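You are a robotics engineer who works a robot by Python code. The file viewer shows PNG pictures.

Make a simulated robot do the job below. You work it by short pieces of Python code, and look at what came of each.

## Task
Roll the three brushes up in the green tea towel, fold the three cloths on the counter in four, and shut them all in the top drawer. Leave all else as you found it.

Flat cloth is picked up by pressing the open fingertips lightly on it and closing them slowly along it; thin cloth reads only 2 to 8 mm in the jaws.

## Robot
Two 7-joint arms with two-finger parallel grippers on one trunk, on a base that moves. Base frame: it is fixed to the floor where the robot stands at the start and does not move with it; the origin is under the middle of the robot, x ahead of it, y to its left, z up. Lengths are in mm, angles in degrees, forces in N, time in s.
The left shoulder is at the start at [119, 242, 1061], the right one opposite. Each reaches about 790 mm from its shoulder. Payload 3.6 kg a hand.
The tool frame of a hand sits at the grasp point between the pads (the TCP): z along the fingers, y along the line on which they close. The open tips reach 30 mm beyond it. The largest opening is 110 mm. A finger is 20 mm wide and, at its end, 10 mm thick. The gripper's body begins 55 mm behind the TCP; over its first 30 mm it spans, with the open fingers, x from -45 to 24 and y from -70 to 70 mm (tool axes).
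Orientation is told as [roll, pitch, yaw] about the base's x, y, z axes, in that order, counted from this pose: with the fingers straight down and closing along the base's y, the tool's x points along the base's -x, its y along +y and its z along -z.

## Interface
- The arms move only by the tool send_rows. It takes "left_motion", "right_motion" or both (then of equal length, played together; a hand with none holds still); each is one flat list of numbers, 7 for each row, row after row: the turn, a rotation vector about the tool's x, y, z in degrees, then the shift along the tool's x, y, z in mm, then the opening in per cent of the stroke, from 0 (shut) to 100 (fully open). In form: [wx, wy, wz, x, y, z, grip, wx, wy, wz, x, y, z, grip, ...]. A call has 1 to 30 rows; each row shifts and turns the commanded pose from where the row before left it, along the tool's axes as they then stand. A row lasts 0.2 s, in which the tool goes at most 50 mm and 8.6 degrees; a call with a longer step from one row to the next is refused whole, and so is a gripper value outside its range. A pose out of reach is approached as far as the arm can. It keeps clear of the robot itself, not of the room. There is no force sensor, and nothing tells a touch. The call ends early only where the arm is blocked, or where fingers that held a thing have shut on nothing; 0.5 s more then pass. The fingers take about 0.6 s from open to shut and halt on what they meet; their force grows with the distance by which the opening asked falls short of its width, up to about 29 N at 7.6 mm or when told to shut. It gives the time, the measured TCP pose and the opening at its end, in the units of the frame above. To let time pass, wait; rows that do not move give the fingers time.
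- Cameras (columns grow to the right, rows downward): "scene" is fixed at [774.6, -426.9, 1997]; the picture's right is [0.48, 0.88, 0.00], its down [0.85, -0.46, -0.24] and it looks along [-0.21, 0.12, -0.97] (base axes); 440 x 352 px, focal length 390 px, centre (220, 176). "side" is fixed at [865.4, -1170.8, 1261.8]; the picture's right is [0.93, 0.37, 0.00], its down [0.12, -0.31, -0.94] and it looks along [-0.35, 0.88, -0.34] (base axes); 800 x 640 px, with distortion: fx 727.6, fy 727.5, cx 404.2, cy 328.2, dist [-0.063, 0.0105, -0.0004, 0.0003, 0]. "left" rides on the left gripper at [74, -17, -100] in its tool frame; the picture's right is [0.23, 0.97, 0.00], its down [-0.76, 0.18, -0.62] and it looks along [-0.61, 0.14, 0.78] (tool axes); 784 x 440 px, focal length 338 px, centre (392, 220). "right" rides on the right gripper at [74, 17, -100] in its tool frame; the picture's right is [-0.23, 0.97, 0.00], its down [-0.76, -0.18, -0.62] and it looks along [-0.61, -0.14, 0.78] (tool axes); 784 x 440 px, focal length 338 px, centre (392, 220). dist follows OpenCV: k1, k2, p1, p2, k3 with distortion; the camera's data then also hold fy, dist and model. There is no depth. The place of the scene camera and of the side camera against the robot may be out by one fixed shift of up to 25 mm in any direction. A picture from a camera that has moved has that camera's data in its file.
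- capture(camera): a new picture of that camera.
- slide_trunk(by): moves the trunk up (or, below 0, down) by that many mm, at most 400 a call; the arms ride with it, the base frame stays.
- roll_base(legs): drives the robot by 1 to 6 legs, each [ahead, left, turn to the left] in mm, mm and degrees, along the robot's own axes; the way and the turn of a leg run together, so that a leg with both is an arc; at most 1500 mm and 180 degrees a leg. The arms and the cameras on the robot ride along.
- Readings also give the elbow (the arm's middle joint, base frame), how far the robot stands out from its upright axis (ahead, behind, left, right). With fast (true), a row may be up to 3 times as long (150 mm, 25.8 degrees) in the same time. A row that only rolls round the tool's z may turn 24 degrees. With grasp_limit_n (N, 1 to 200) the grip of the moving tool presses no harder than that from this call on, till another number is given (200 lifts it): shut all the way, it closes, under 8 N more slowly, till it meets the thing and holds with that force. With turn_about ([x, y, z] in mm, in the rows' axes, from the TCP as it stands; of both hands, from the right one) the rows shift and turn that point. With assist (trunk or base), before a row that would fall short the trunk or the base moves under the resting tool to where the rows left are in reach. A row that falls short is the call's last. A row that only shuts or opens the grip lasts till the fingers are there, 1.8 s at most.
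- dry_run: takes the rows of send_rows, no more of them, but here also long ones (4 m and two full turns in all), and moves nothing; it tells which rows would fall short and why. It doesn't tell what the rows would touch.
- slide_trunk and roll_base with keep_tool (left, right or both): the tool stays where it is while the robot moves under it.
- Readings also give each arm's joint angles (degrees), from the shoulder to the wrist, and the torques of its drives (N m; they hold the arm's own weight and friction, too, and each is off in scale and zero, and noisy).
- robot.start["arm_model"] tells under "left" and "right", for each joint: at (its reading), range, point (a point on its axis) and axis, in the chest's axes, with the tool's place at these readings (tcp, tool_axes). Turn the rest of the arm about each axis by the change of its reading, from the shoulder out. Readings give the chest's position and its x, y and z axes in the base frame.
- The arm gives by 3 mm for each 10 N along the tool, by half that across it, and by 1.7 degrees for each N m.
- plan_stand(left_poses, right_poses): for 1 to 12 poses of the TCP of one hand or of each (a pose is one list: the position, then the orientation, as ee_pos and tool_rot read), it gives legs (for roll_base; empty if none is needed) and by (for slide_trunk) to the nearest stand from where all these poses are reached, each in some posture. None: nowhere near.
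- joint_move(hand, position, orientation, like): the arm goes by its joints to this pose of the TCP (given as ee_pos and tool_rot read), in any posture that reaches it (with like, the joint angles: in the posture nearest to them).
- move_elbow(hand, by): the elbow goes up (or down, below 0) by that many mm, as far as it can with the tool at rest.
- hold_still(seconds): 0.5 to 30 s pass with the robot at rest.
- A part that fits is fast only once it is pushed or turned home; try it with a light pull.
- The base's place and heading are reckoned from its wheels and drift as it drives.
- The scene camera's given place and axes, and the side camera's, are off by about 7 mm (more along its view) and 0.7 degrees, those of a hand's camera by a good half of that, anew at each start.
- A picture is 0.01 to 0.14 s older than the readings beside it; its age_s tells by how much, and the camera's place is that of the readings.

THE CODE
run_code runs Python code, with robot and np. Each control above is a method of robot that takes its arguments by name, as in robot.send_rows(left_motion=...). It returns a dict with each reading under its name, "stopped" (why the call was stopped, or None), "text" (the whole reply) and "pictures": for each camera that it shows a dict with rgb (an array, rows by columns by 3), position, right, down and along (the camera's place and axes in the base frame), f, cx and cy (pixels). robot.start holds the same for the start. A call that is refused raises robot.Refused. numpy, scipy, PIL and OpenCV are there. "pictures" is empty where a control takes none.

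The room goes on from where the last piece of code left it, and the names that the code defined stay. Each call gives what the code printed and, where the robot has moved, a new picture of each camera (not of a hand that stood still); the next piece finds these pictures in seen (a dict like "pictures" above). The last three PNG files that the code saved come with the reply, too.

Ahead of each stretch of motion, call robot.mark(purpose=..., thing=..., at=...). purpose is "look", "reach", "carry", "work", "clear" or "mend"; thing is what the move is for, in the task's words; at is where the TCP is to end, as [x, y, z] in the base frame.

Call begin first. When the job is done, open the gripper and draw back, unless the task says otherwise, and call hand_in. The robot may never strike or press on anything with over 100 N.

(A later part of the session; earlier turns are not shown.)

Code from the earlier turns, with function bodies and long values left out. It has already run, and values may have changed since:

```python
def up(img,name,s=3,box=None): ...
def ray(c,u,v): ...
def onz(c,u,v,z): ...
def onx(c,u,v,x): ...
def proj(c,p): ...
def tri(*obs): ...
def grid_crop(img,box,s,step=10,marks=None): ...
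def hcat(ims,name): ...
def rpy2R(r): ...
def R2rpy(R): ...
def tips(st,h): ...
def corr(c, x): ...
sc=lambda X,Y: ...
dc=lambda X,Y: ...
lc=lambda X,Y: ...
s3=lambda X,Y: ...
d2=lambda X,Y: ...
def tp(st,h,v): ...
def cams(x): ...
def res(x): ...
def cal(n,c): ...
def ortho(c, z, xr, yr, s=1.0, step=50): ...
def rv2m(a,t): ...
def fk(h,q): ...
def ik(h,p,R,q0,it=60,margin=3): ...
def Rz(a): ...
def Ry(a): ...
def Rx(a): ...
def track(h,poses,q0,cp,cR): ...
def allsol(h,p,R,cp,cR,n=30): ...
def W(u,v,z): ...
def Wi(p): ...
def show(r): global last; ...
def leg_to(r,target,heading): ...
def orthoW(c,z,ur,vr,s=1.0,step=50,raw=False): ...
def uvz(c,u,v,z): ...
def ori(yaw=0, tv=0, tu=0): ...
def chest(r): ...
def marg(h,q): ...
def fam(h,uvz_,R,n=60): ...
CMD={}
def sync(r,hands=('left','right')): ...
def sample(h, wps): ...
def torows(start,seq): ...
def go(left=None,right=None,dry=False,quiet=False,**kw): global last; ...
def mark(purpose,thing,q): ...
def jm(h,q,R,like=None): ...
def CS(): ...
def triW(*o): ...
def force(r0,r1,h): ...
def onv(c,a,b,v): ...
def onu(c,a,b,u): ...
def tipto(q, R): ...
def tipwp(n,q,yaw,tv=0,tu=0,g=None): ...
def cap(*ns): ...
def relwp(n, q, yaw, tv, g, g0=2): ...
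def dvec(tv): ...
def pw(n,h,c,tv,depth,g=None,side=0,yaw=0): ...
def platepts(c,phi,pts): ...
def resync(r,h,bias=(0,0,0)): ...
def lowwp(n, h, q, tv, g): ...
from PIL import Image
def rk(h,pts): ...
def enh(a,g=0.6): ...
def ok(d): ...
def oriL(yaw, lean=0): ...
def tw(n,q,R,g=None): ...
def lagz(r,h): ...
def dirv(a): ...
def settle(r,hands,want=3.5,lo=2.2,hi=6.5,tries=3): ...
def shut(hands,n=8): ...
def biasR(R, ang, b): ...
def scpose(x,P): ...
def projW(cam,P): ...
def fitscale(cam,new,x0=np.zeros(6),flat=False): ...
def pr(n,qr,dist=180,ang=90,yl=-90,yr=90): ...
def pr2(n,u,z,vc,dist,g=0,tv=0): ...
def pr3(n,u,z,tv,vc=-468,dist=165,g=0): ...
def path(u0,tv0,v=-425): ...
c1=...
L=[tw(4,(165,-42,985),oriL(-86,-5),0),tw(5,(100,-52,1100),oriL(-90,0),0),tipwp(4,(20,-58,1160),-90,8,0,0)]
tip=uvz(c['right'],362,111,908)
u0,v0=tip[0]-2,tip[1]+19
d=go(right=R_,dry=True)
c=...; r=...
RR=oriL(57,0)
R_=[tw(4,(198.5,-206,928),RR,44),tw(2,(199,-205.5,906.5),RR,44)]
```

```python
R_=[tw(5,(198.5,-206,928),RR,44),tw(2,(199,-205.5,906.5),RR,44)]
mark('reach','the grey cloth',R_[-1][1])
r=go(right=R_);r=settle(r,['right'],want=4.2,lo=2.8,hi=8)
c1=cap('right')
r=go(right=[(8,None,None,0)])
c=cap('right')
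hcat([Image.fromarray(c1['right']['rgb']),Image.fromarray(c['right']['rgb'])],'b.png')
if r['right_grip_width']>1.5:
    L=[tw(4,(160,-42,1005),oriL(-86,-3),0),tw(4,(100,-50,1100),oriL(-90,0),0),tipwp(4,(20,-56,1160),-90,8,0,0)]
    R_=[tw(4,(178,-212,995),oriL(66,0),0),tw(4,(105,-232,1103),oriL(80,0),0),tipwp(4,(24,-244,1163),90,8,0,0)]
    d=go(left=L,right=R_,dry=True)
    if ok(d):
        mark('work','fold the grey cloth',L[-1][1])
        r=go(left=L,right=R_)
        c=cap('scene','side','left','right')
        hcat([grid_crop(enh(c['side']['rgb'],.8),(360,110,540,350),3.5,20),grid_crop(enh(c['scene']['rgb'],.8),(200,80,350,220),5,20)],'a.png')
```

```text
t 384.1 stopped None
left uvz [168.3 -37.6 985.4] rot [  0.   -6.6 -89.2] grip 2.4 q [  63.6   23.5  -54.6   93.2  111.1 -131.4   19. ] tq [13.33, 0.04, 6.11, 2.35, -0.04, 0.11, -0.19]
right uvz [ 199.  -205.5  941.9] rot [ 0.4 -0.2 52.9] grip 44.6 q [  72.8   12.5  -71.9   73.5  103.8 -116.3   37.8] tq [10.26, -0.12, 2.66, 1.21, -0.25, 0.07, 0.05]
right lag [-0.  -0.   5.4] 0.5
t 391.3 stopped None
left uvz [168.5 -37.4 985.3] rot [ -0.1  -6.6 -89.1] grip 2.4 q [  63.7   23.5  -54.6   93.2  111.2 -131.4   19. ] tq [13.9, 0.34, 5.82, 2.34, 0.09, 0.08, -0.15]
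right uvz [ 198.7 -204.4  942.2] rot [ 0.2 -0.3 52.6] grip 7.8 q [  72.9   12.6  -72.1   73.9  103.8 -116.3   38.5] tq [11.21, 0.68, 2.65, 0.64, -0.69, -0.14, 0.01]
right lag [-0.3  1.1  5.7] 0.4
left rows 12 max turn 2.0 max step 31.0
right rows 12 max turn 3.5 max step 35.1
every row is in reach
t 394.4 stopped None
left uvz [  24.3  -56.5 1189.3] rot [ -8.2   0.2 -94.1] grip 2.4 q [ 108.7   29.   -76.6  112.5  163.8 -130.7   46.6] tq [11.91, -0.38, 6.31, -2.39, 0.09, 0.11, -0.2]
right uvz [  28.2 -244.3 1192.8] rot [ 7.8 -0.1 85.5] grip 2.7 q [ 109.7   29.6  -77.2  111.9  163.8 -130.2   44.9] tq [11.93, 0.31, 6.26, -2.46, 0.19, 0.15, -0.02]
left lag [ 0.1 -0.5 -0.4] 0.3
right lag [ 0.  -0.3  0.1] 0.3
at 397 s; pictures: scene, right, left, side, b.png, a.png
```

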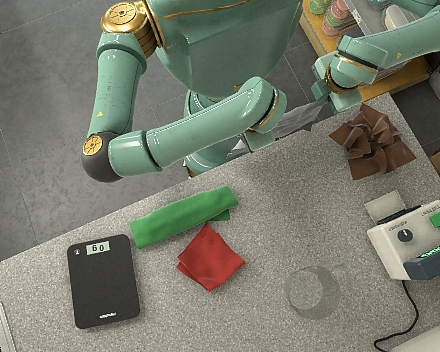

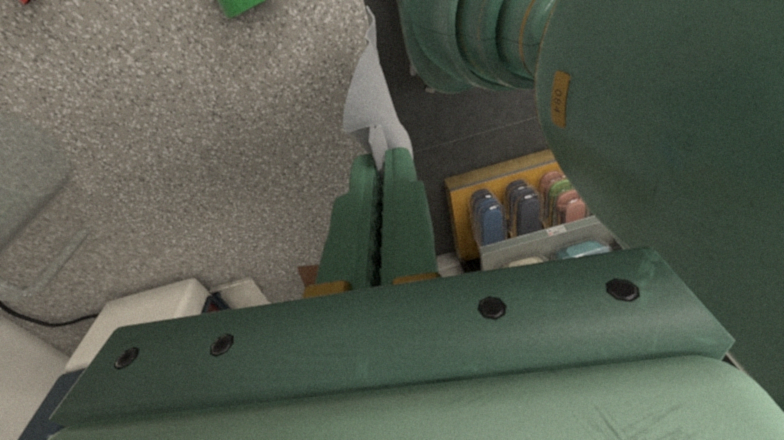

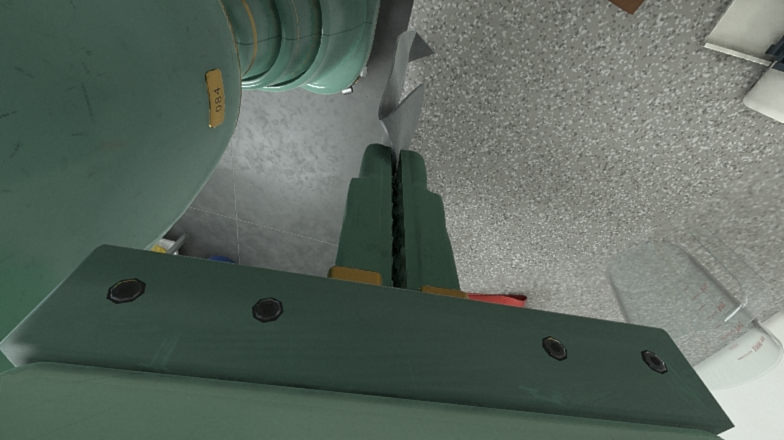

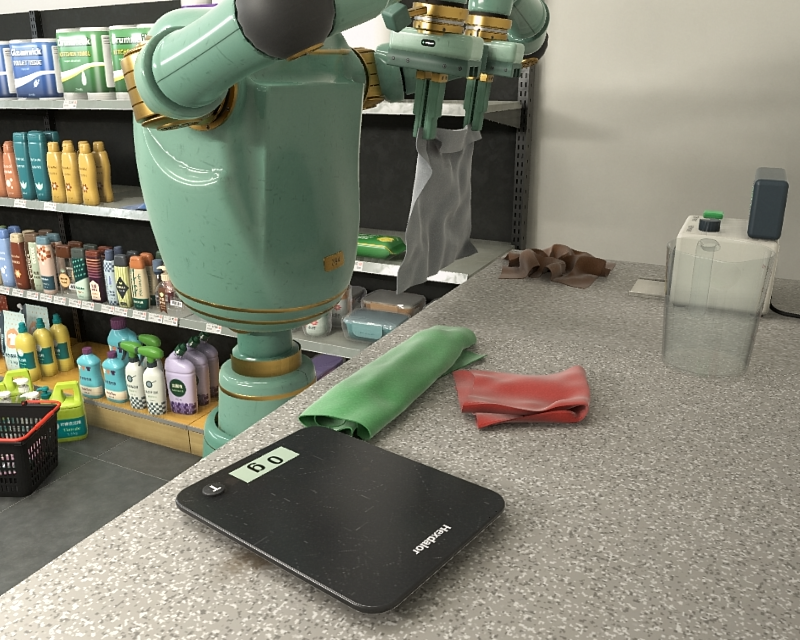

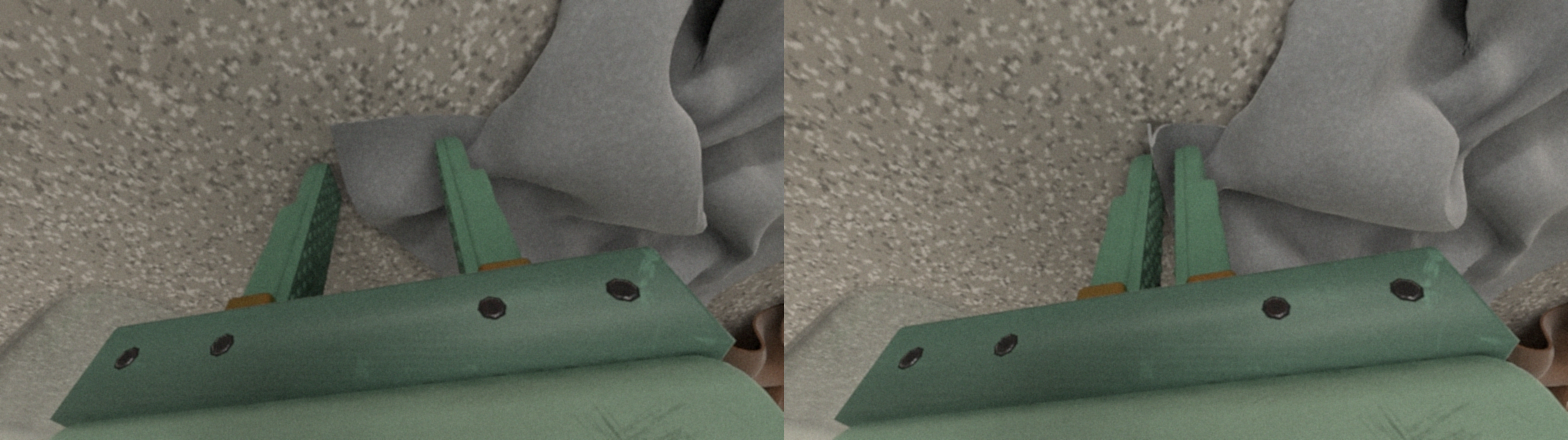

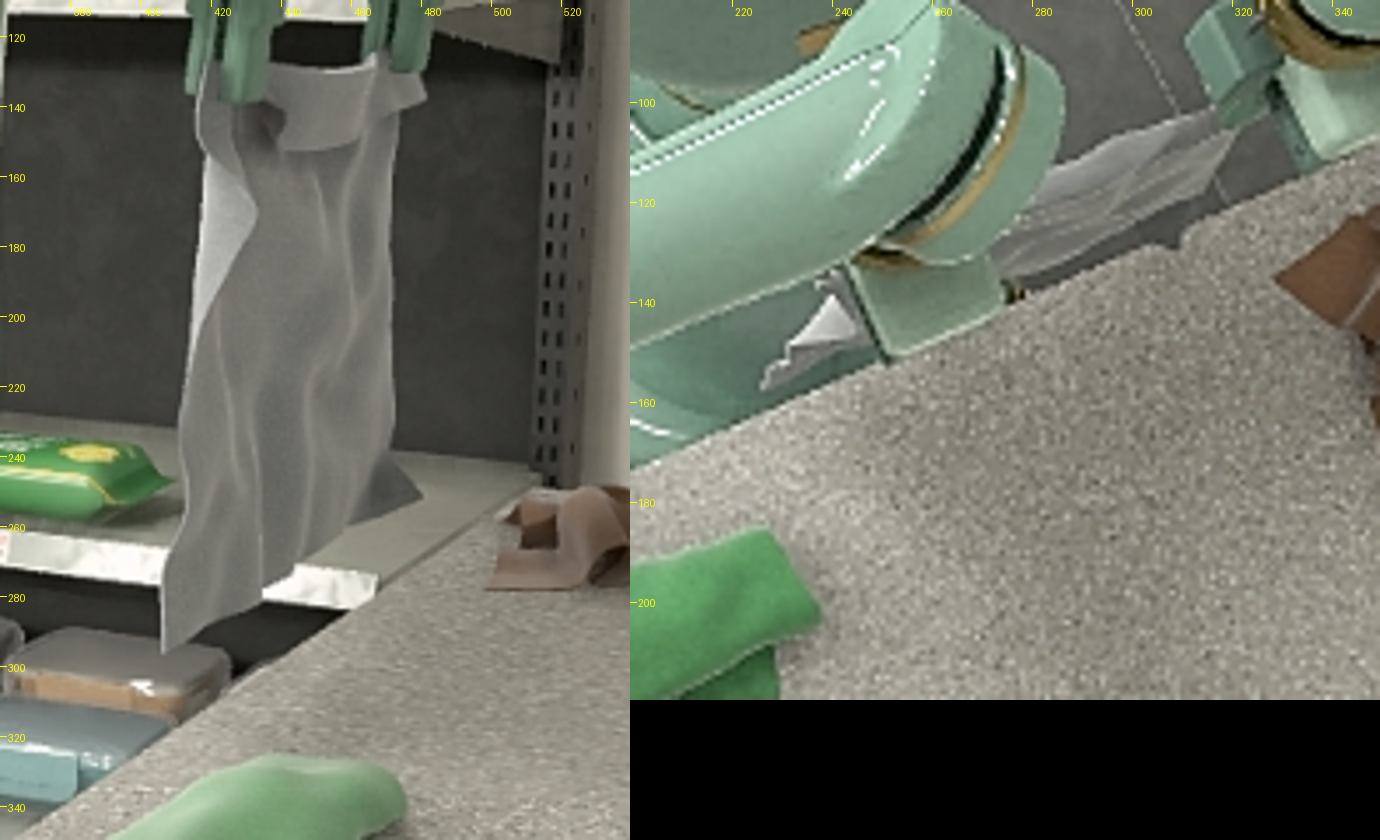

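```python
def lay(tv0,vc=-150,dist=197,u0=-18):
    return [pr2(3,u0,1125,vc,dist,0,tv0),pr2(2,u0,1082,vc,dist,0,tv0),pr2(3,60,1058,vc,dist,0,tv0),pr2(4,145,1000,vc,dist,0,tv0),pr2(3,205,945,vc,dist,0,tv0/2),pr2(3,246,914,vc,dist,0,0)]
for tv0 in (6,2,-2):
    P=lay(tv0);L,R_=[p[0] for p in P],[p[1] for p in P]
    d=go(left=L,right=R_,dry=True)
    if ok(d):break
if ok(d):
    mark('work','fold the grey cloth',L[-1][1])
    r=go(left=L,right=R_)
    c=cap('scene','side','left','right')
    orthoW(c['scene'],908,(-20,300),(-320,20),3,25).save('b.png')
    hcat([orthoW(c['left'],908,(0,290),(-200,10),3,25),orthoW(c['right'],908,(0,290),(-310,-100),3,25)],'a.png')
```

```text
left rows 18 max turn 1.0 max step 31.2
right rows 18 max turn 1.0 max step 31.2
every row is in reach
t 401.1 stopped None
left uvz [245.4 -52.1 943.7] rot [ -0.1   0.1 -94.4] grip 2.4 q [  70.8   10.5  -60.9   61.9   97.7 -120.5   -6.2] tq [16.31, 1.25, 4.87, 2.42, -0.47, -0.33, -0.12]
right uvz [ 249.6 -248.2  947.8] rot [ 0.1 -0.3 85.7] grip 2.7 q [  72.9   11.2  -63.8   60.7   99.7 -118.    -7.6] tq [15.93, 1.34, 4.75, 2.77, -0.54, -0.32, -0.01]
left lag [-0.6 -0.6 -0.3] 0.2
right lag [-0.4  0.3  0.8] 0.3
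at 401 s; pictures: scene, right, left, side, b.png, a.png
```

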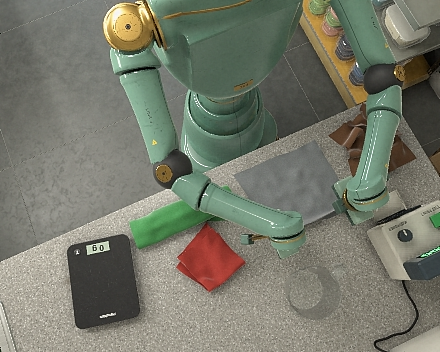

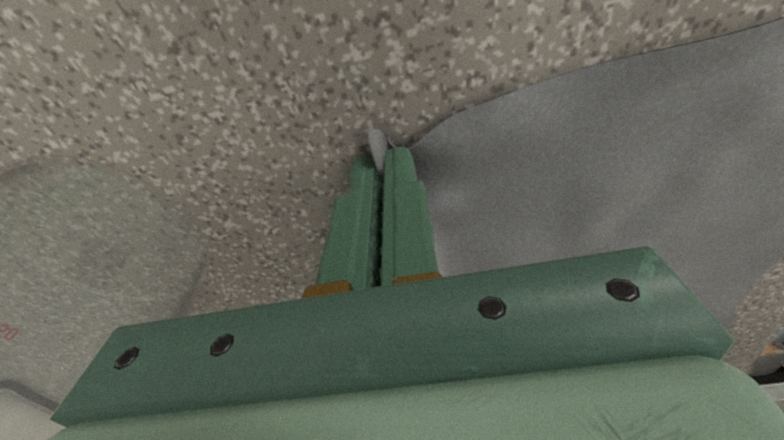

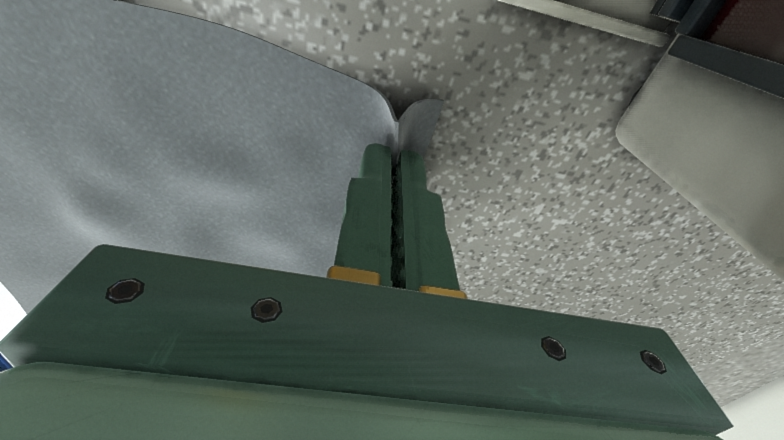

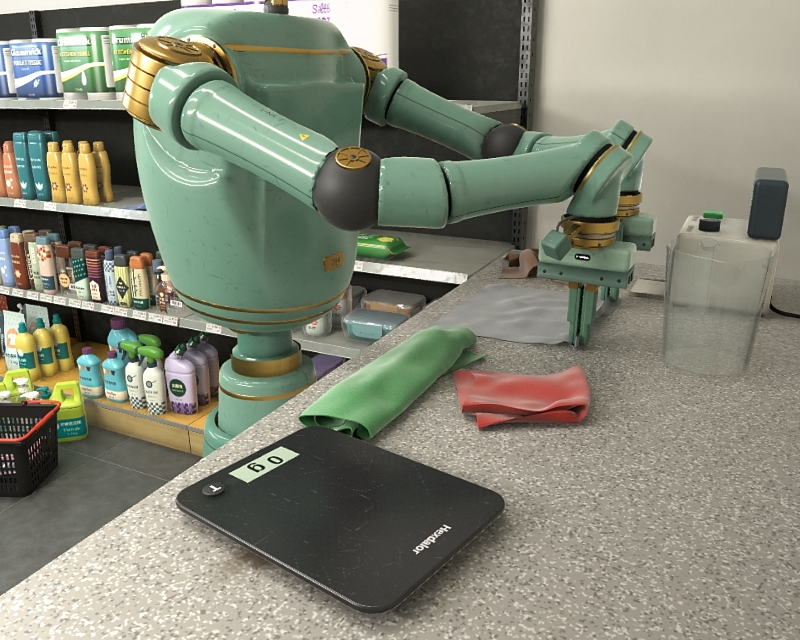

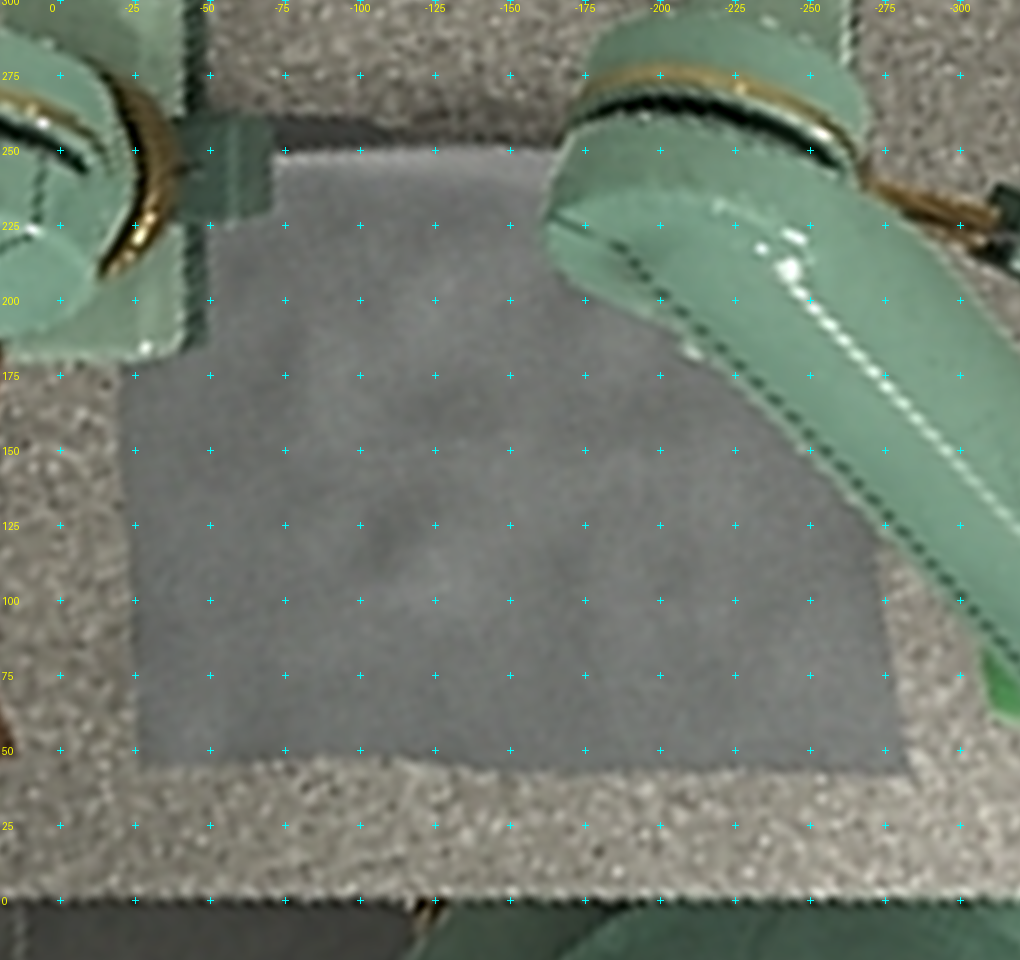

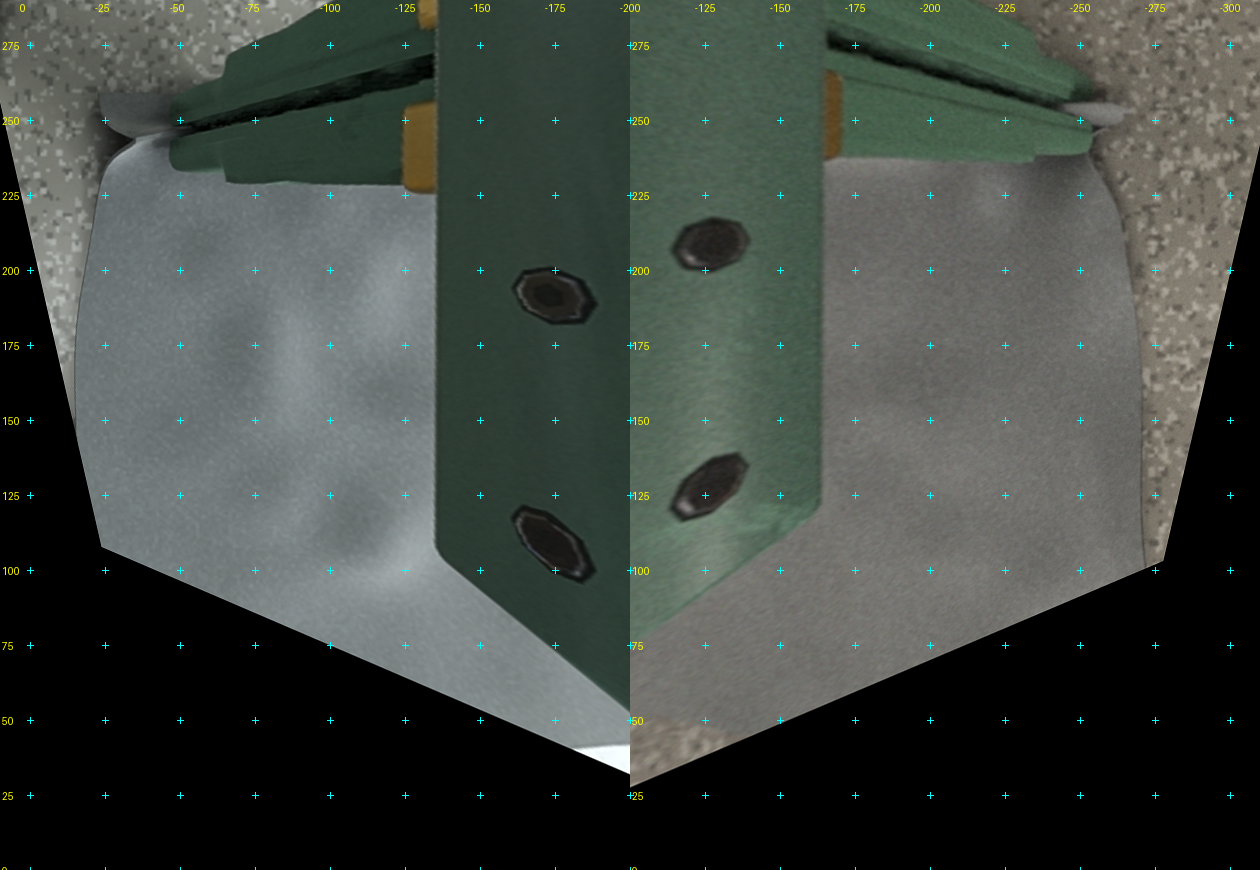

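```python
L1=[tipwp(1,(246,-52,911),-90,0,0,6),tipwp(3,(258,-52,909),-90,0,0,28),tipwp(2,(255,-52,945),-90,0,0,34)]
R1=[tipwp(1,(250,-248,915),90,0,0,6),tipwp(3,(262,-248,913),90,0,0,28),tipwp(2,(259,-248,948),90,0,0,34)]
L2=[tipwp(3,(172,-48,965),-90,0,0,46)]
R2=[tipwp(3,(176,-242,968),90,0,0,46)]
d=go(left=L1+L2,right=R1+R2,dry=True)
if ok(d):
    mark('clear','the grey cloth',L1[-1][1])
    r=go(left=L1,right=R1,quiet=True)
    mark('reach','the grey cloth',L2[-1][1])
    r=go(left=L2,right=R2)
    c=cap('scene','side','left','right')
    hcat([orthoW(c['left'],907,(20,320),(-200,10),3,25),orthoW(c['right'],910,(20,320),(-310,-100),3,25)],'a.png')
    grid_crop(enh(c['side']['rgb'],.8),(420,250,640,370),5,20).save('b.png')
```

```text
left rows 9 max turn 0.0 max step 36.6
right rows 9 max turn 0.0 max step 36.7
every row is in reach
left lag [ 0.3 -0.8  0.1] 0.1
right lag [ 0.   0.2 -0.5] 0.1
t 404.5 stopped None
left uvz [171.9 -48.4 995.4] rot [  0.2  -0.1 -94.2] grip 45.6 q [  72.3   21.7  -65.    90.1  115.1 -131.6   18.7] tq [15.18, -0.35, 6.16, 1.61, 0.08, -0.13, -0.19]
right uvz [ 176.3 -242.   997.2] rot [-0.2 -0.1 85.5] grip 46.4 q [  75.4   21.2  -68.8   88.2  115.  -127.4   16.7] tq [15.74, -0.24, 6.11, 2.73, 0.12, -0.05, -0.03]
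left lag [-0.1 -0.4  0.4] 0.2
right lag [ 0.3 -0.  -0.8] 0.3
at 404 s; pictures: scene, right, left, side, a.png, b.png
```

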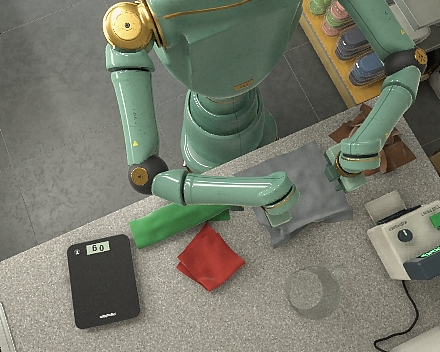

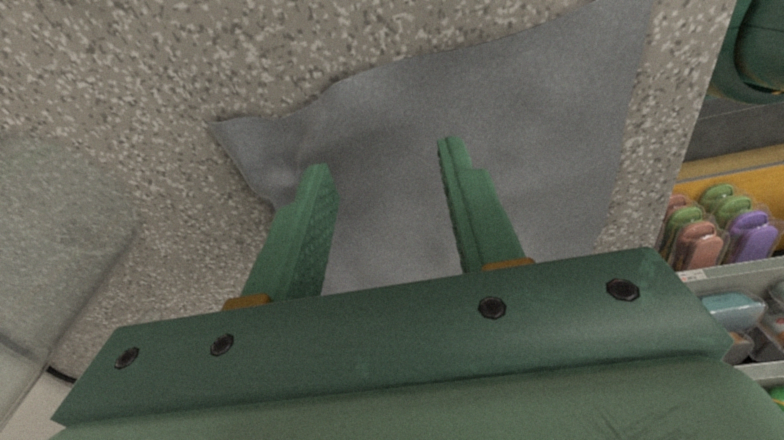

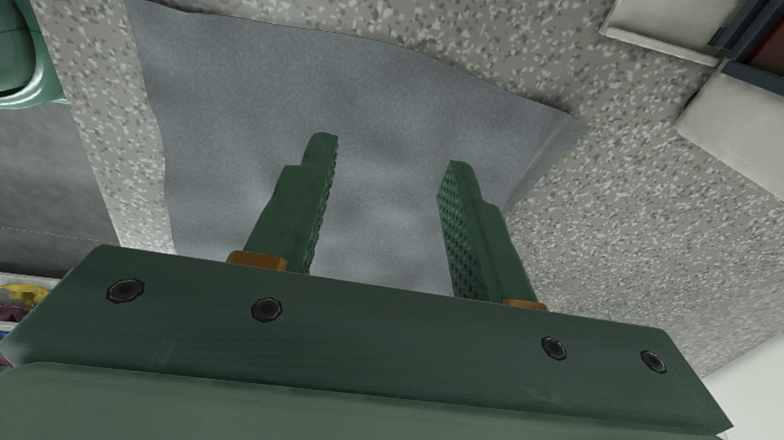

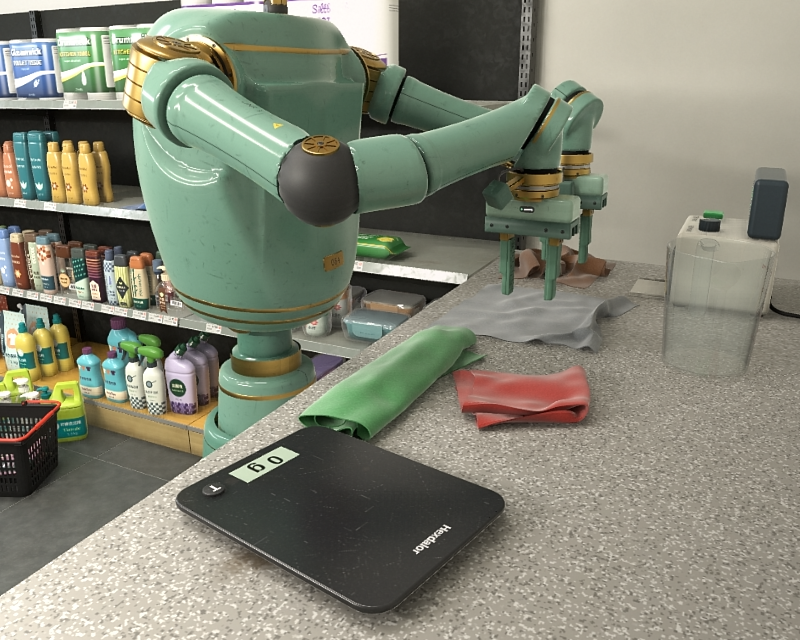

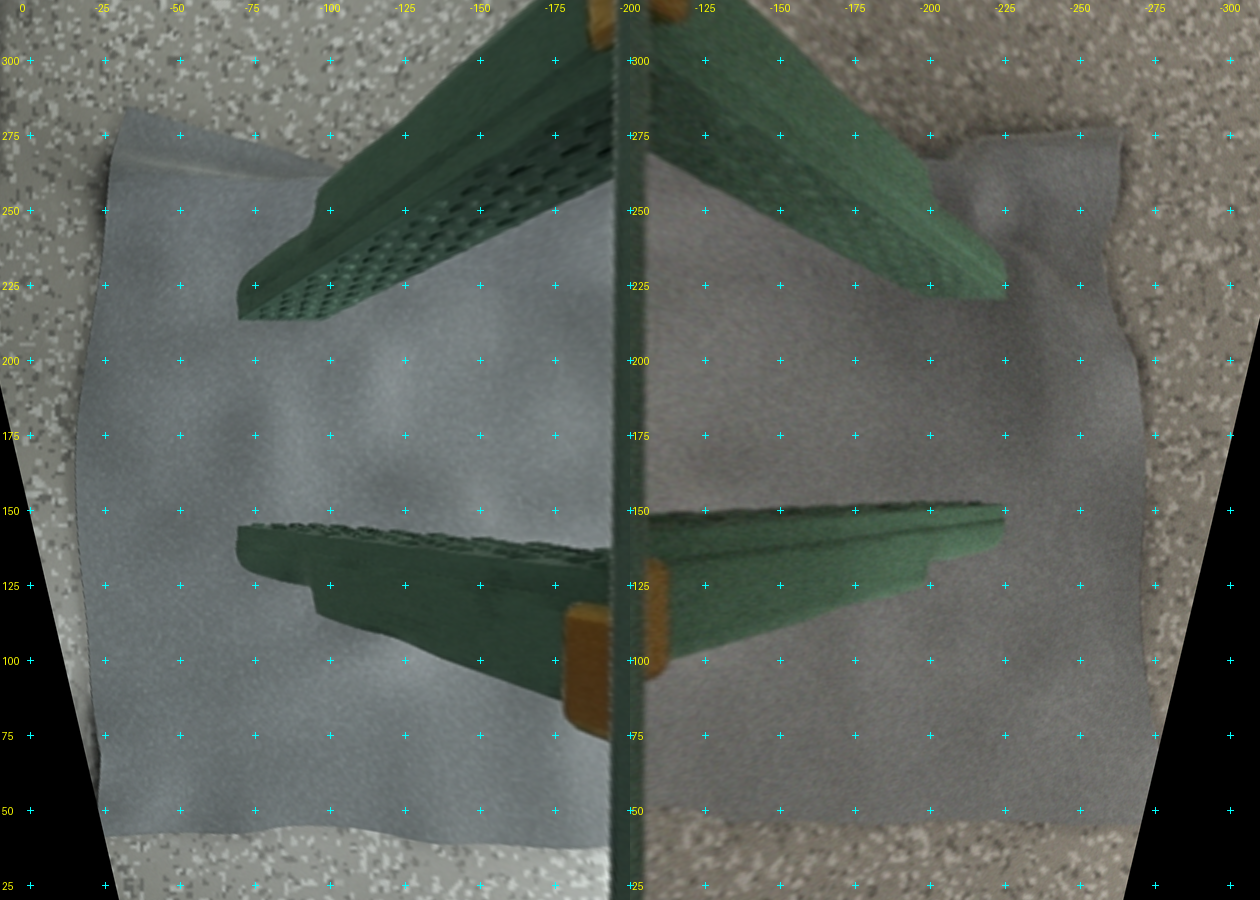

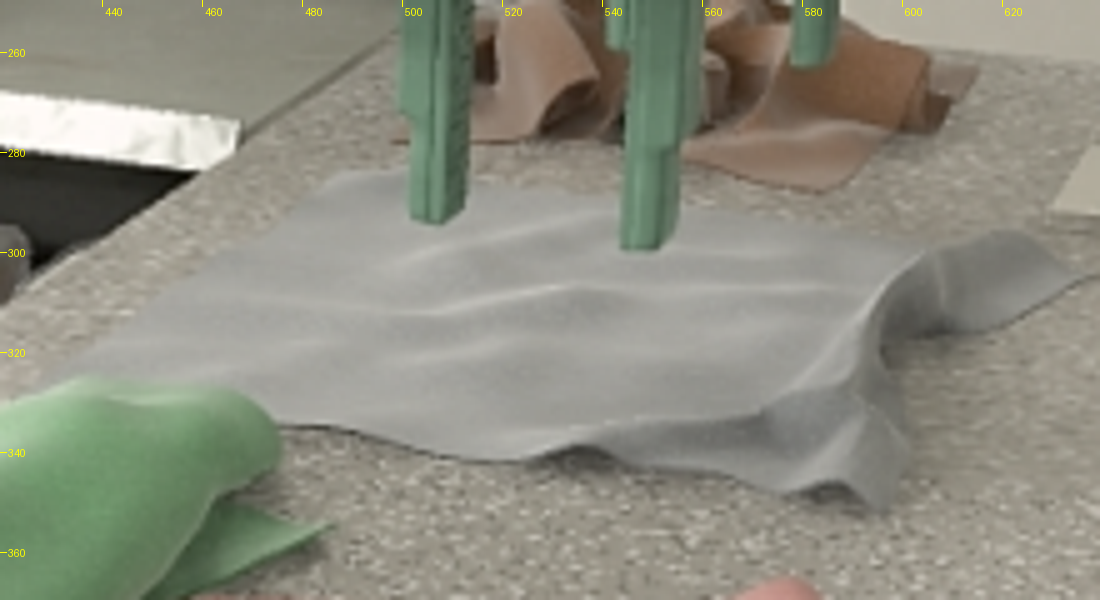

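```python
RL=biasR(oriL(-90),0,0.5);RR=oriL(90)
L=[tw(3,(166.5,-44,922),RL,48),tw(2,(166.5,-44,902.5),RL,48)]
R_=[tw(3,(169.5,-243,926),RR,48),tw(2,(169.5,-243,906.5),RR,48)]
mark('reach','the grey cloth',L[-1][1])
r=go(left=L,right=R_);r=settle(r,['left','right'],want=4.5,lo=3,hi=8)
r=go(left=[(9,None,None,0)],right=[(9,None,None,0)])
c=cap('scene','side','left','right')
hcat([orthoW(c['left'],907,(20,320),(-200,10),3,25),orthoW(c['right'],910,(20,320),(-310,-100),3,25)],'a.png')
```

```text
t 406.0 stopped None
left uvz [165.7 -45.3 935.8] rot [ -0.6   0.1 -94.3] grip 45.9 q [  64.3   21.   -64.    87.6  104.4 -125.9   11.4] tq [11.64, 0.0, 3.65, 0.89, -0.11, -0.05, -0.12]
right uvz [ 169.7 -243.1  941.7] rot [-0.4  0.  85.6] grip 46.2 q [  67.1   20.5  -67.1   87.1  104.3 -123.    11.4] tq [10.02, -0.21, 2.68, 1.68, 0.45, 0.29, 0.1]
left lag [-1.  -1.3  3.3] 0.1
right lag [ 0.2 -0.1  5.2] 0.4
t 414.4 stopped None
left uvz [165.6 -45.4 935.9] rot [ -0.5   0.  -94.5] grip 5.1 q [  64.3   21.1  -64.1   87.9  104.3 -125.8   11.4] tq [11.18, 0.69, 4.23, 1.07, -0.28, -0.17, -0.13]
right uvz [ 170.  -242.9  941.6] rot [-0.4  0.1 85.7] grip 6.5 q [  67.2   20.4  -67.2   87.1  104.3 -123.    11.3] tq [9.74, 0.94, 2.67, 1.55, 0.4, 0.0, 0.06]
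left lag [-1.1 -1.4  3.4] 0.2
right lag [0.5 0.1 5.1] 0.4
at 414 s; pictures: scene, right, left, side, a.png
```

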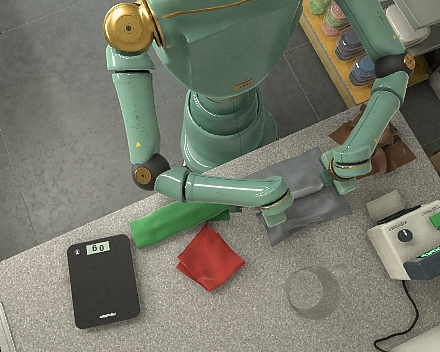

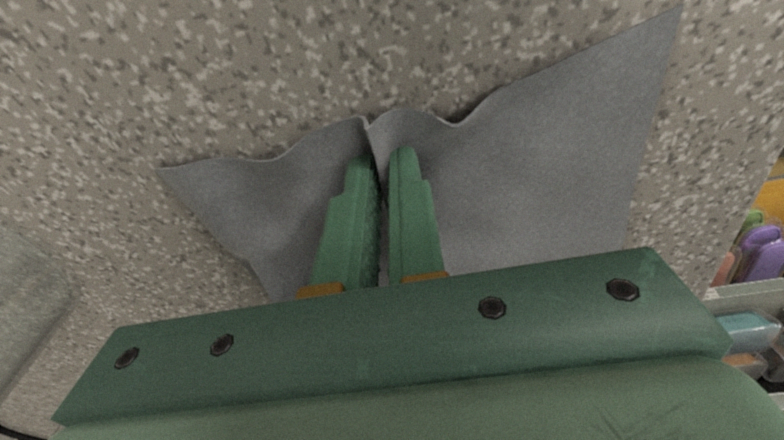

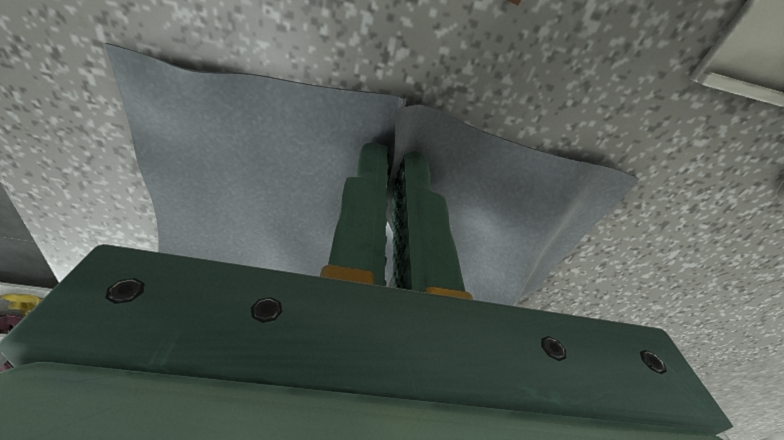

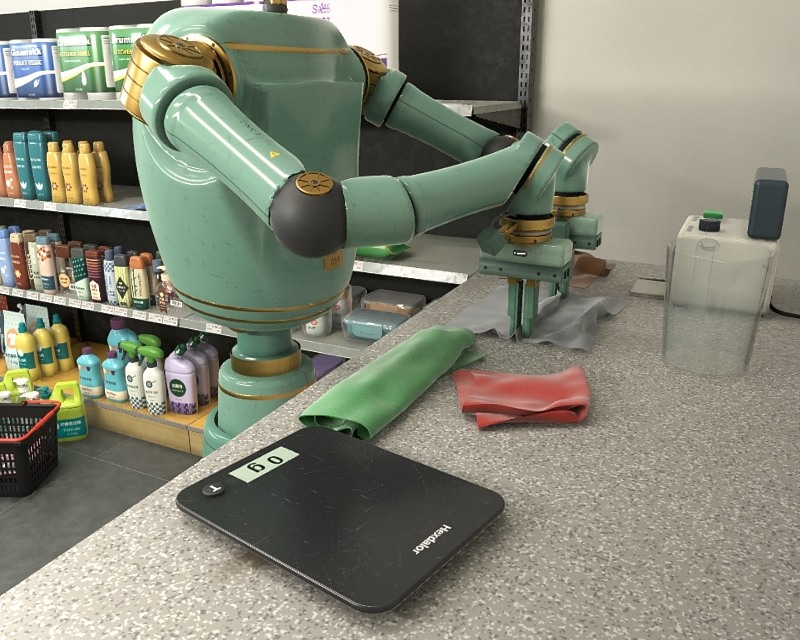

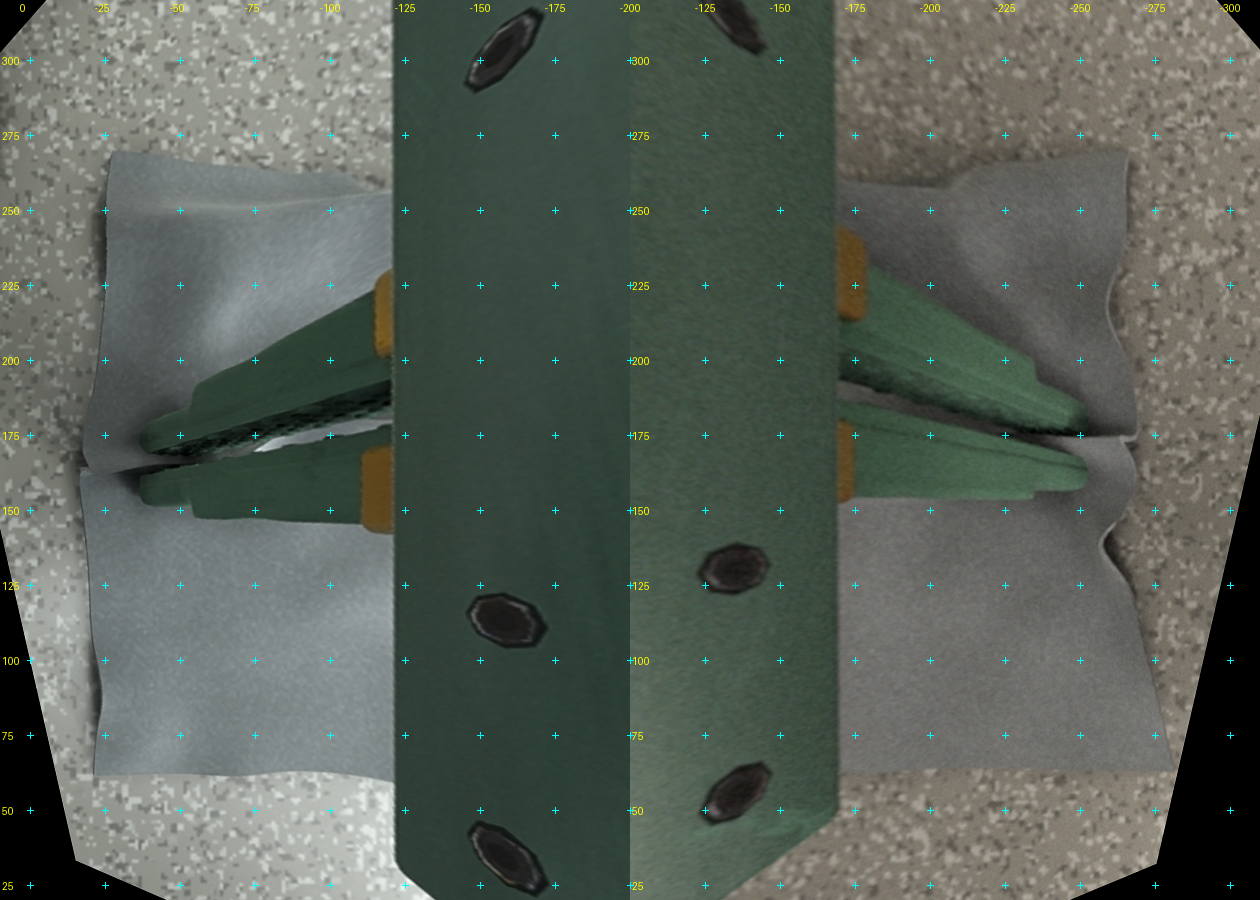

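```python
def drape(vc,dist,u0=166,uend=152):
    return [pr2(5,u0-25,1025,vc,dist,0,0),pr2(4,45,1048,vc,dist,0,5),pr2(3,-26,1025,vc,dist,0,10),pr2(2,-24,986,vc,dist,0,10),pr2(3,35,972,vc,dist,0,15),pr2(3,90,938,vc,dist,0,20),pr2(3,uend,916,vc,dist,0,20)]
P=drape(-146,199);L,R_=[p[0] for p in P],[p[1] for p in P]
d=go(left=L,right=R_,dry=True)
if ok(d):
    mark('work','fold the grey cloth',L[-1][1])
    r=go(left=L,right=R_)
    c=cap('scene','side','left','right')
    orthoW(c['scene'],908,(-20,250),(-320,20),3,25).save('b.png')
    hcat([orthoW(c['left'],908,(0,220),(-200,10),3,25),orthoW(c['right'],911,(0,220),(-310,-100),3,25)],'a.png')
```

```text
left rows 23 max turn 1.7 max step 31.7
right rows 23 max turn 1.7 max step 31.4
every row is in reach
t 419.5 stopped None
left uvz [161.7 -47.1 943.9] rot [-20.   -0.2 -94.3] grip 2.4 q [  72.    15.7  -69.4   69.1  129.6 -135.3   11.6] tq [15.66, -0.19, 6.02, 2.05, 0.21, 0.15, -0.19]
right uvz [ 166.1 -245.7  947.1] rot [19.8  0.  86. ] grip 2.4 q [  74.2   14.8  -72.2   67.2  130.  -133.     9.4] tq [15.69, 0.31, 5.7, 3.17, 0.25, 0.19, 0.1]
left lag [-0.6 -0.6 -0.3] 0.2
right lag [-0.2 -0.2 -0.1] 0.3
at 419 s; pictures: scene, right, left, side, b.png, a.png
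```

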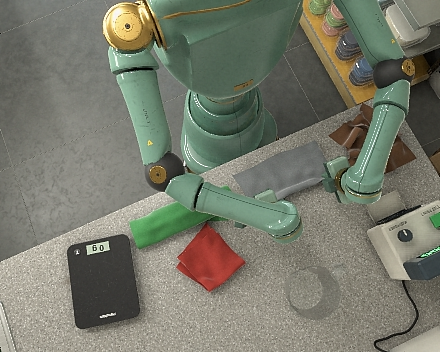

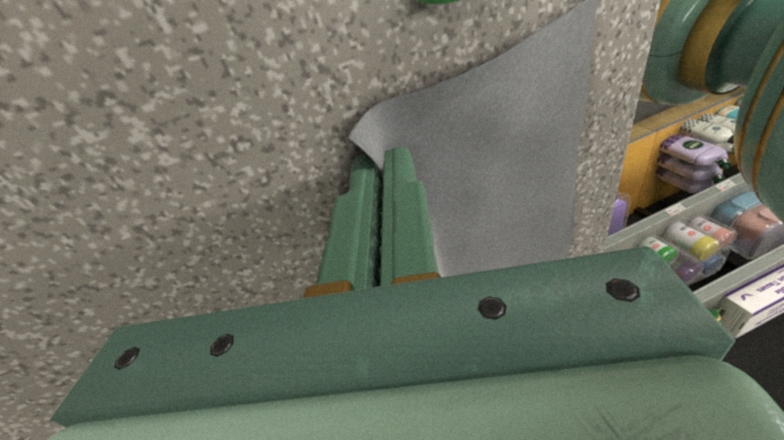

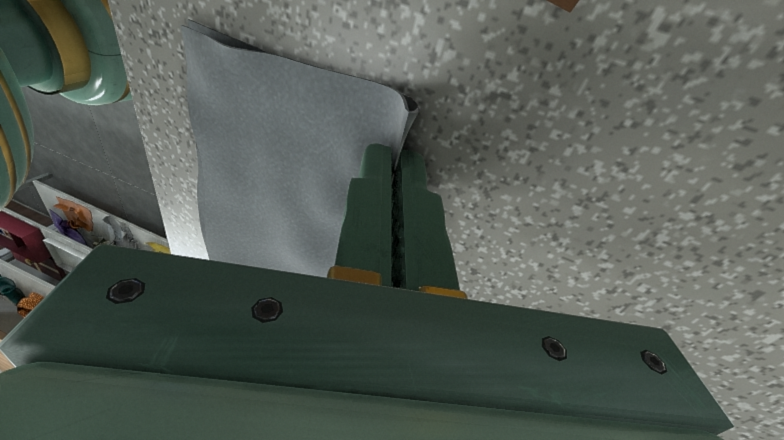

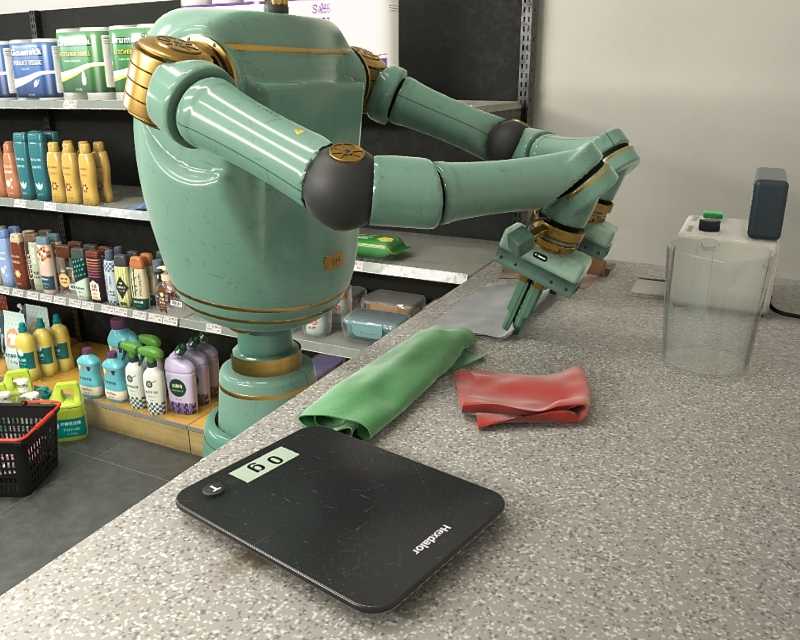

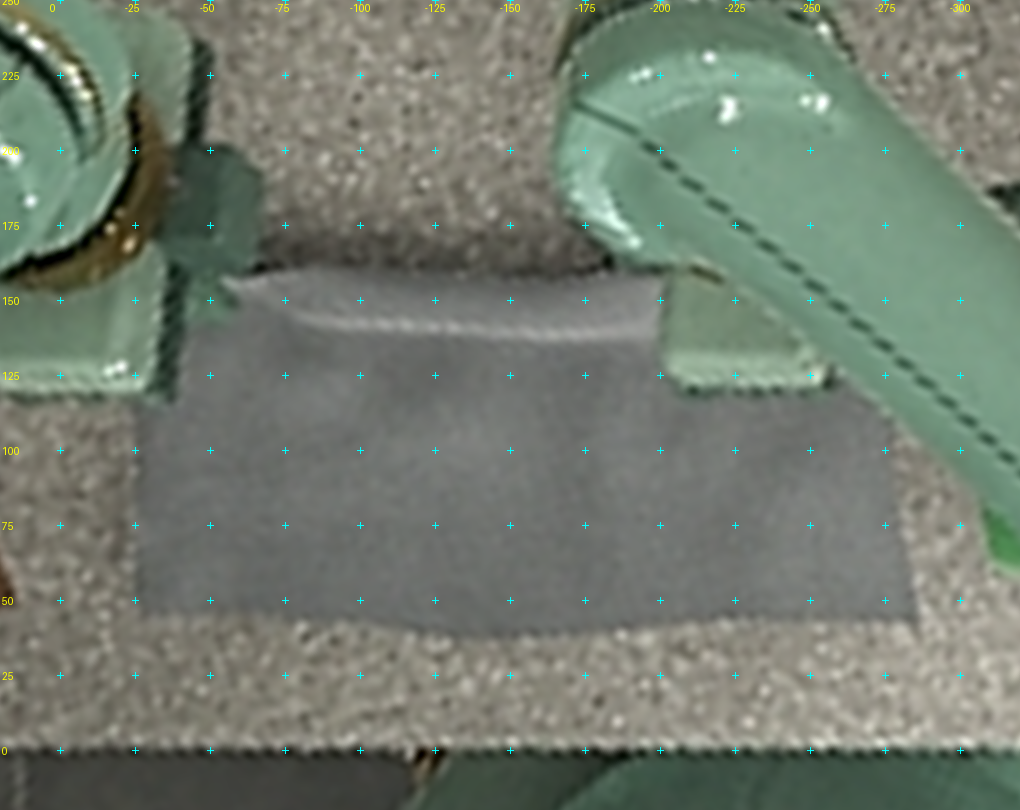

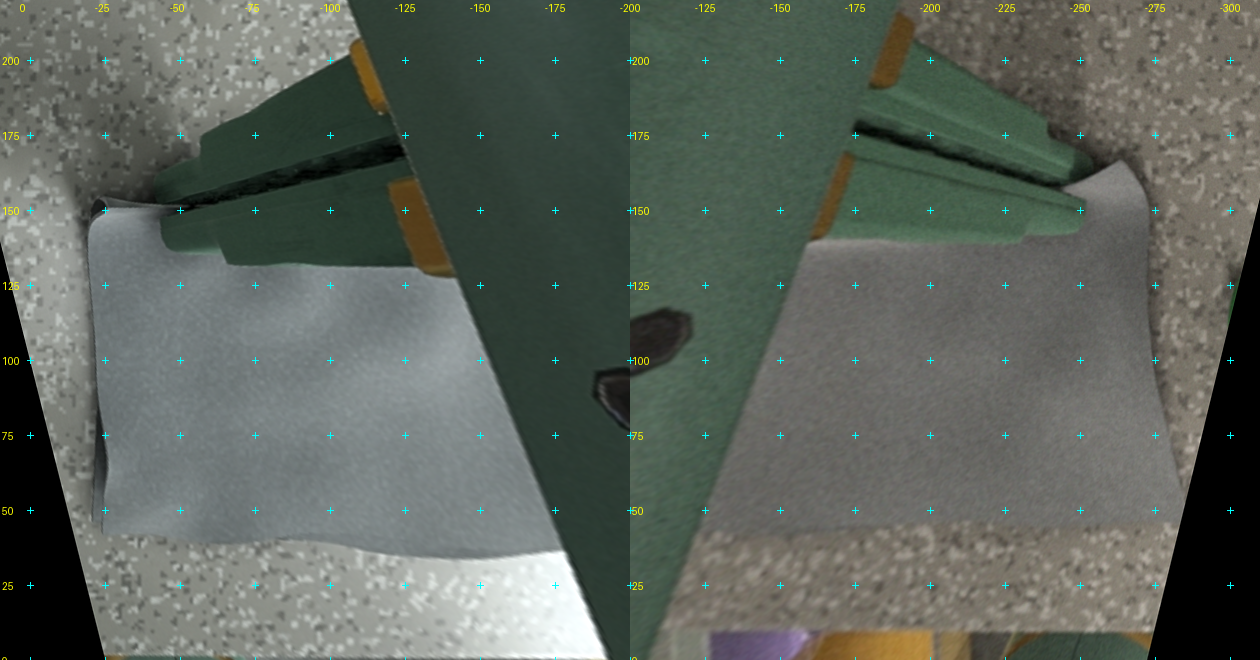

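```python
L1=[tipwp(1,(153,-46.5,916),-90,20,0,8),tipwp(3,(170,-46.5,918),-90,10,0,24),tipwp(2,(166,-52,955),-90,4,0,30)]
R1=[tipwp(1,(157,-245.5,919),90,20,0,8),tipwp(3,(174,-245.5,921),90,10,0,24),tipwp(2,(170,-255,958),90,4,0,30)]
L2=[tipwp(11,(100,-158,950),0,0,0,48)];R2=[tipwp(7,(120,-400,1040),90,0,0,30)]
d=go(left=L1+L2,right=R1+R2,dry=True)
if ok(d):
    mark('clear','the grey cloth',L1[-1][1])
    r=go(left=L1,right=R1,quiet=True)
    c1=cap('scene','side','left','right')
    mark('reach','the grey cloth',L2[-1][1])
    r=go(left=L2,right=R2)
    c=cap('scene','side','left','right')
    hcat([orthoW(c1['left'],909,(0,220),(-200,10),3,25),orthoW(c1['right'],912,(0,220),(-310,-100),3,25)],'a.png')
    hcat([orthoW(c['left'],909,(0,220),(-320,20),2.6,25),orthoW(c['scene'],909,(0,220),(-320,20),2.6,25)],'b.png')
    print(r['text'])
```

```text
left rows 17 max turn 8.2 max step 19.4
right rows 17 max turn 3.3 max step 31.1
every row is in reach
left lag [-0.4 -1.1 -0.4] 0.1
right lag [-0.2 -0.5 -0.7] 0.1
t 424.5 stopped None
left uvz [ 100.1 -159.6  980.2] rot [ 0.1  0.2 -4. ] grip 46.7 q [  83.4   10.7  -86.5   93.7  114.5 -112.3  119.5] tq [13.41, -1.08, 7.52, 0.43, -0.05, -0.07, -0.14]
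right uvz [ 120.3 -400.6 1069.5] rot [ 0.1  0.  85.7] grip 30.0 q [  81.6   51.3  -66.5  110.1  133.6 -131.6   14.4] tq [12.16, 1.28, 6.91, 0.74, -0.03, 0.06, -0.04]
left lag [ 0.1 -1.6  0.2] 0.4
right lag [ 0.3 -0.6 -0.5] 0.1
t: 424.5
left_ee_pos: [612.2, -166.6, 980.2]
left_tool_rot: [0.1, 0.2, -4.0]
left_grip_width: 46.7
left_joint angles: [83.4, 10.7, -86.5, 93.7, 114.5, -112.3, 119.5]
left_joint torques: [13.41, -1.08, 7.52, 0.43, -0.05, -0.07, -0.14]
left_elbow: [568.1, 119.0, 1167.0]
right_ee_pos: [614.4, -408.5, 1069.5]
right_tool_rot: [0.1, 0.0, 85.7]
right_grip_width: 30.0
right_joint angles: [81.6, 51.3, -66.5, 110.1, 133.6, -131.6, 14.4]
right_joint torques: [12.16, 1.28, 6.91, 0.74, -0.03, 0.06, -0.04]
right_elbow: [419.0, -611.1, 1190.9]
left joints allow a turn about the tool's z of: [310.0, -100.0]
right joints allow a turn about the tool's z of: [190.0, -210.0]
trunk travel left (down, up): [-349.0, 414.0]
robot x, y, heading: [190.3, -126.9, -4.4]
stands out: [510.0, 290.0, 330.0, 540.0]
chest position: [224.2, -126.2, 1236.2]
chest axes: [[0.9914, -0.0754, -0.1071], [0.0758, 0.9971, 0.0001], [0.1068, -0.0082, 0.9942]]
at 425 s; pictures: scene, right, left, side, a.png, b.png
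```

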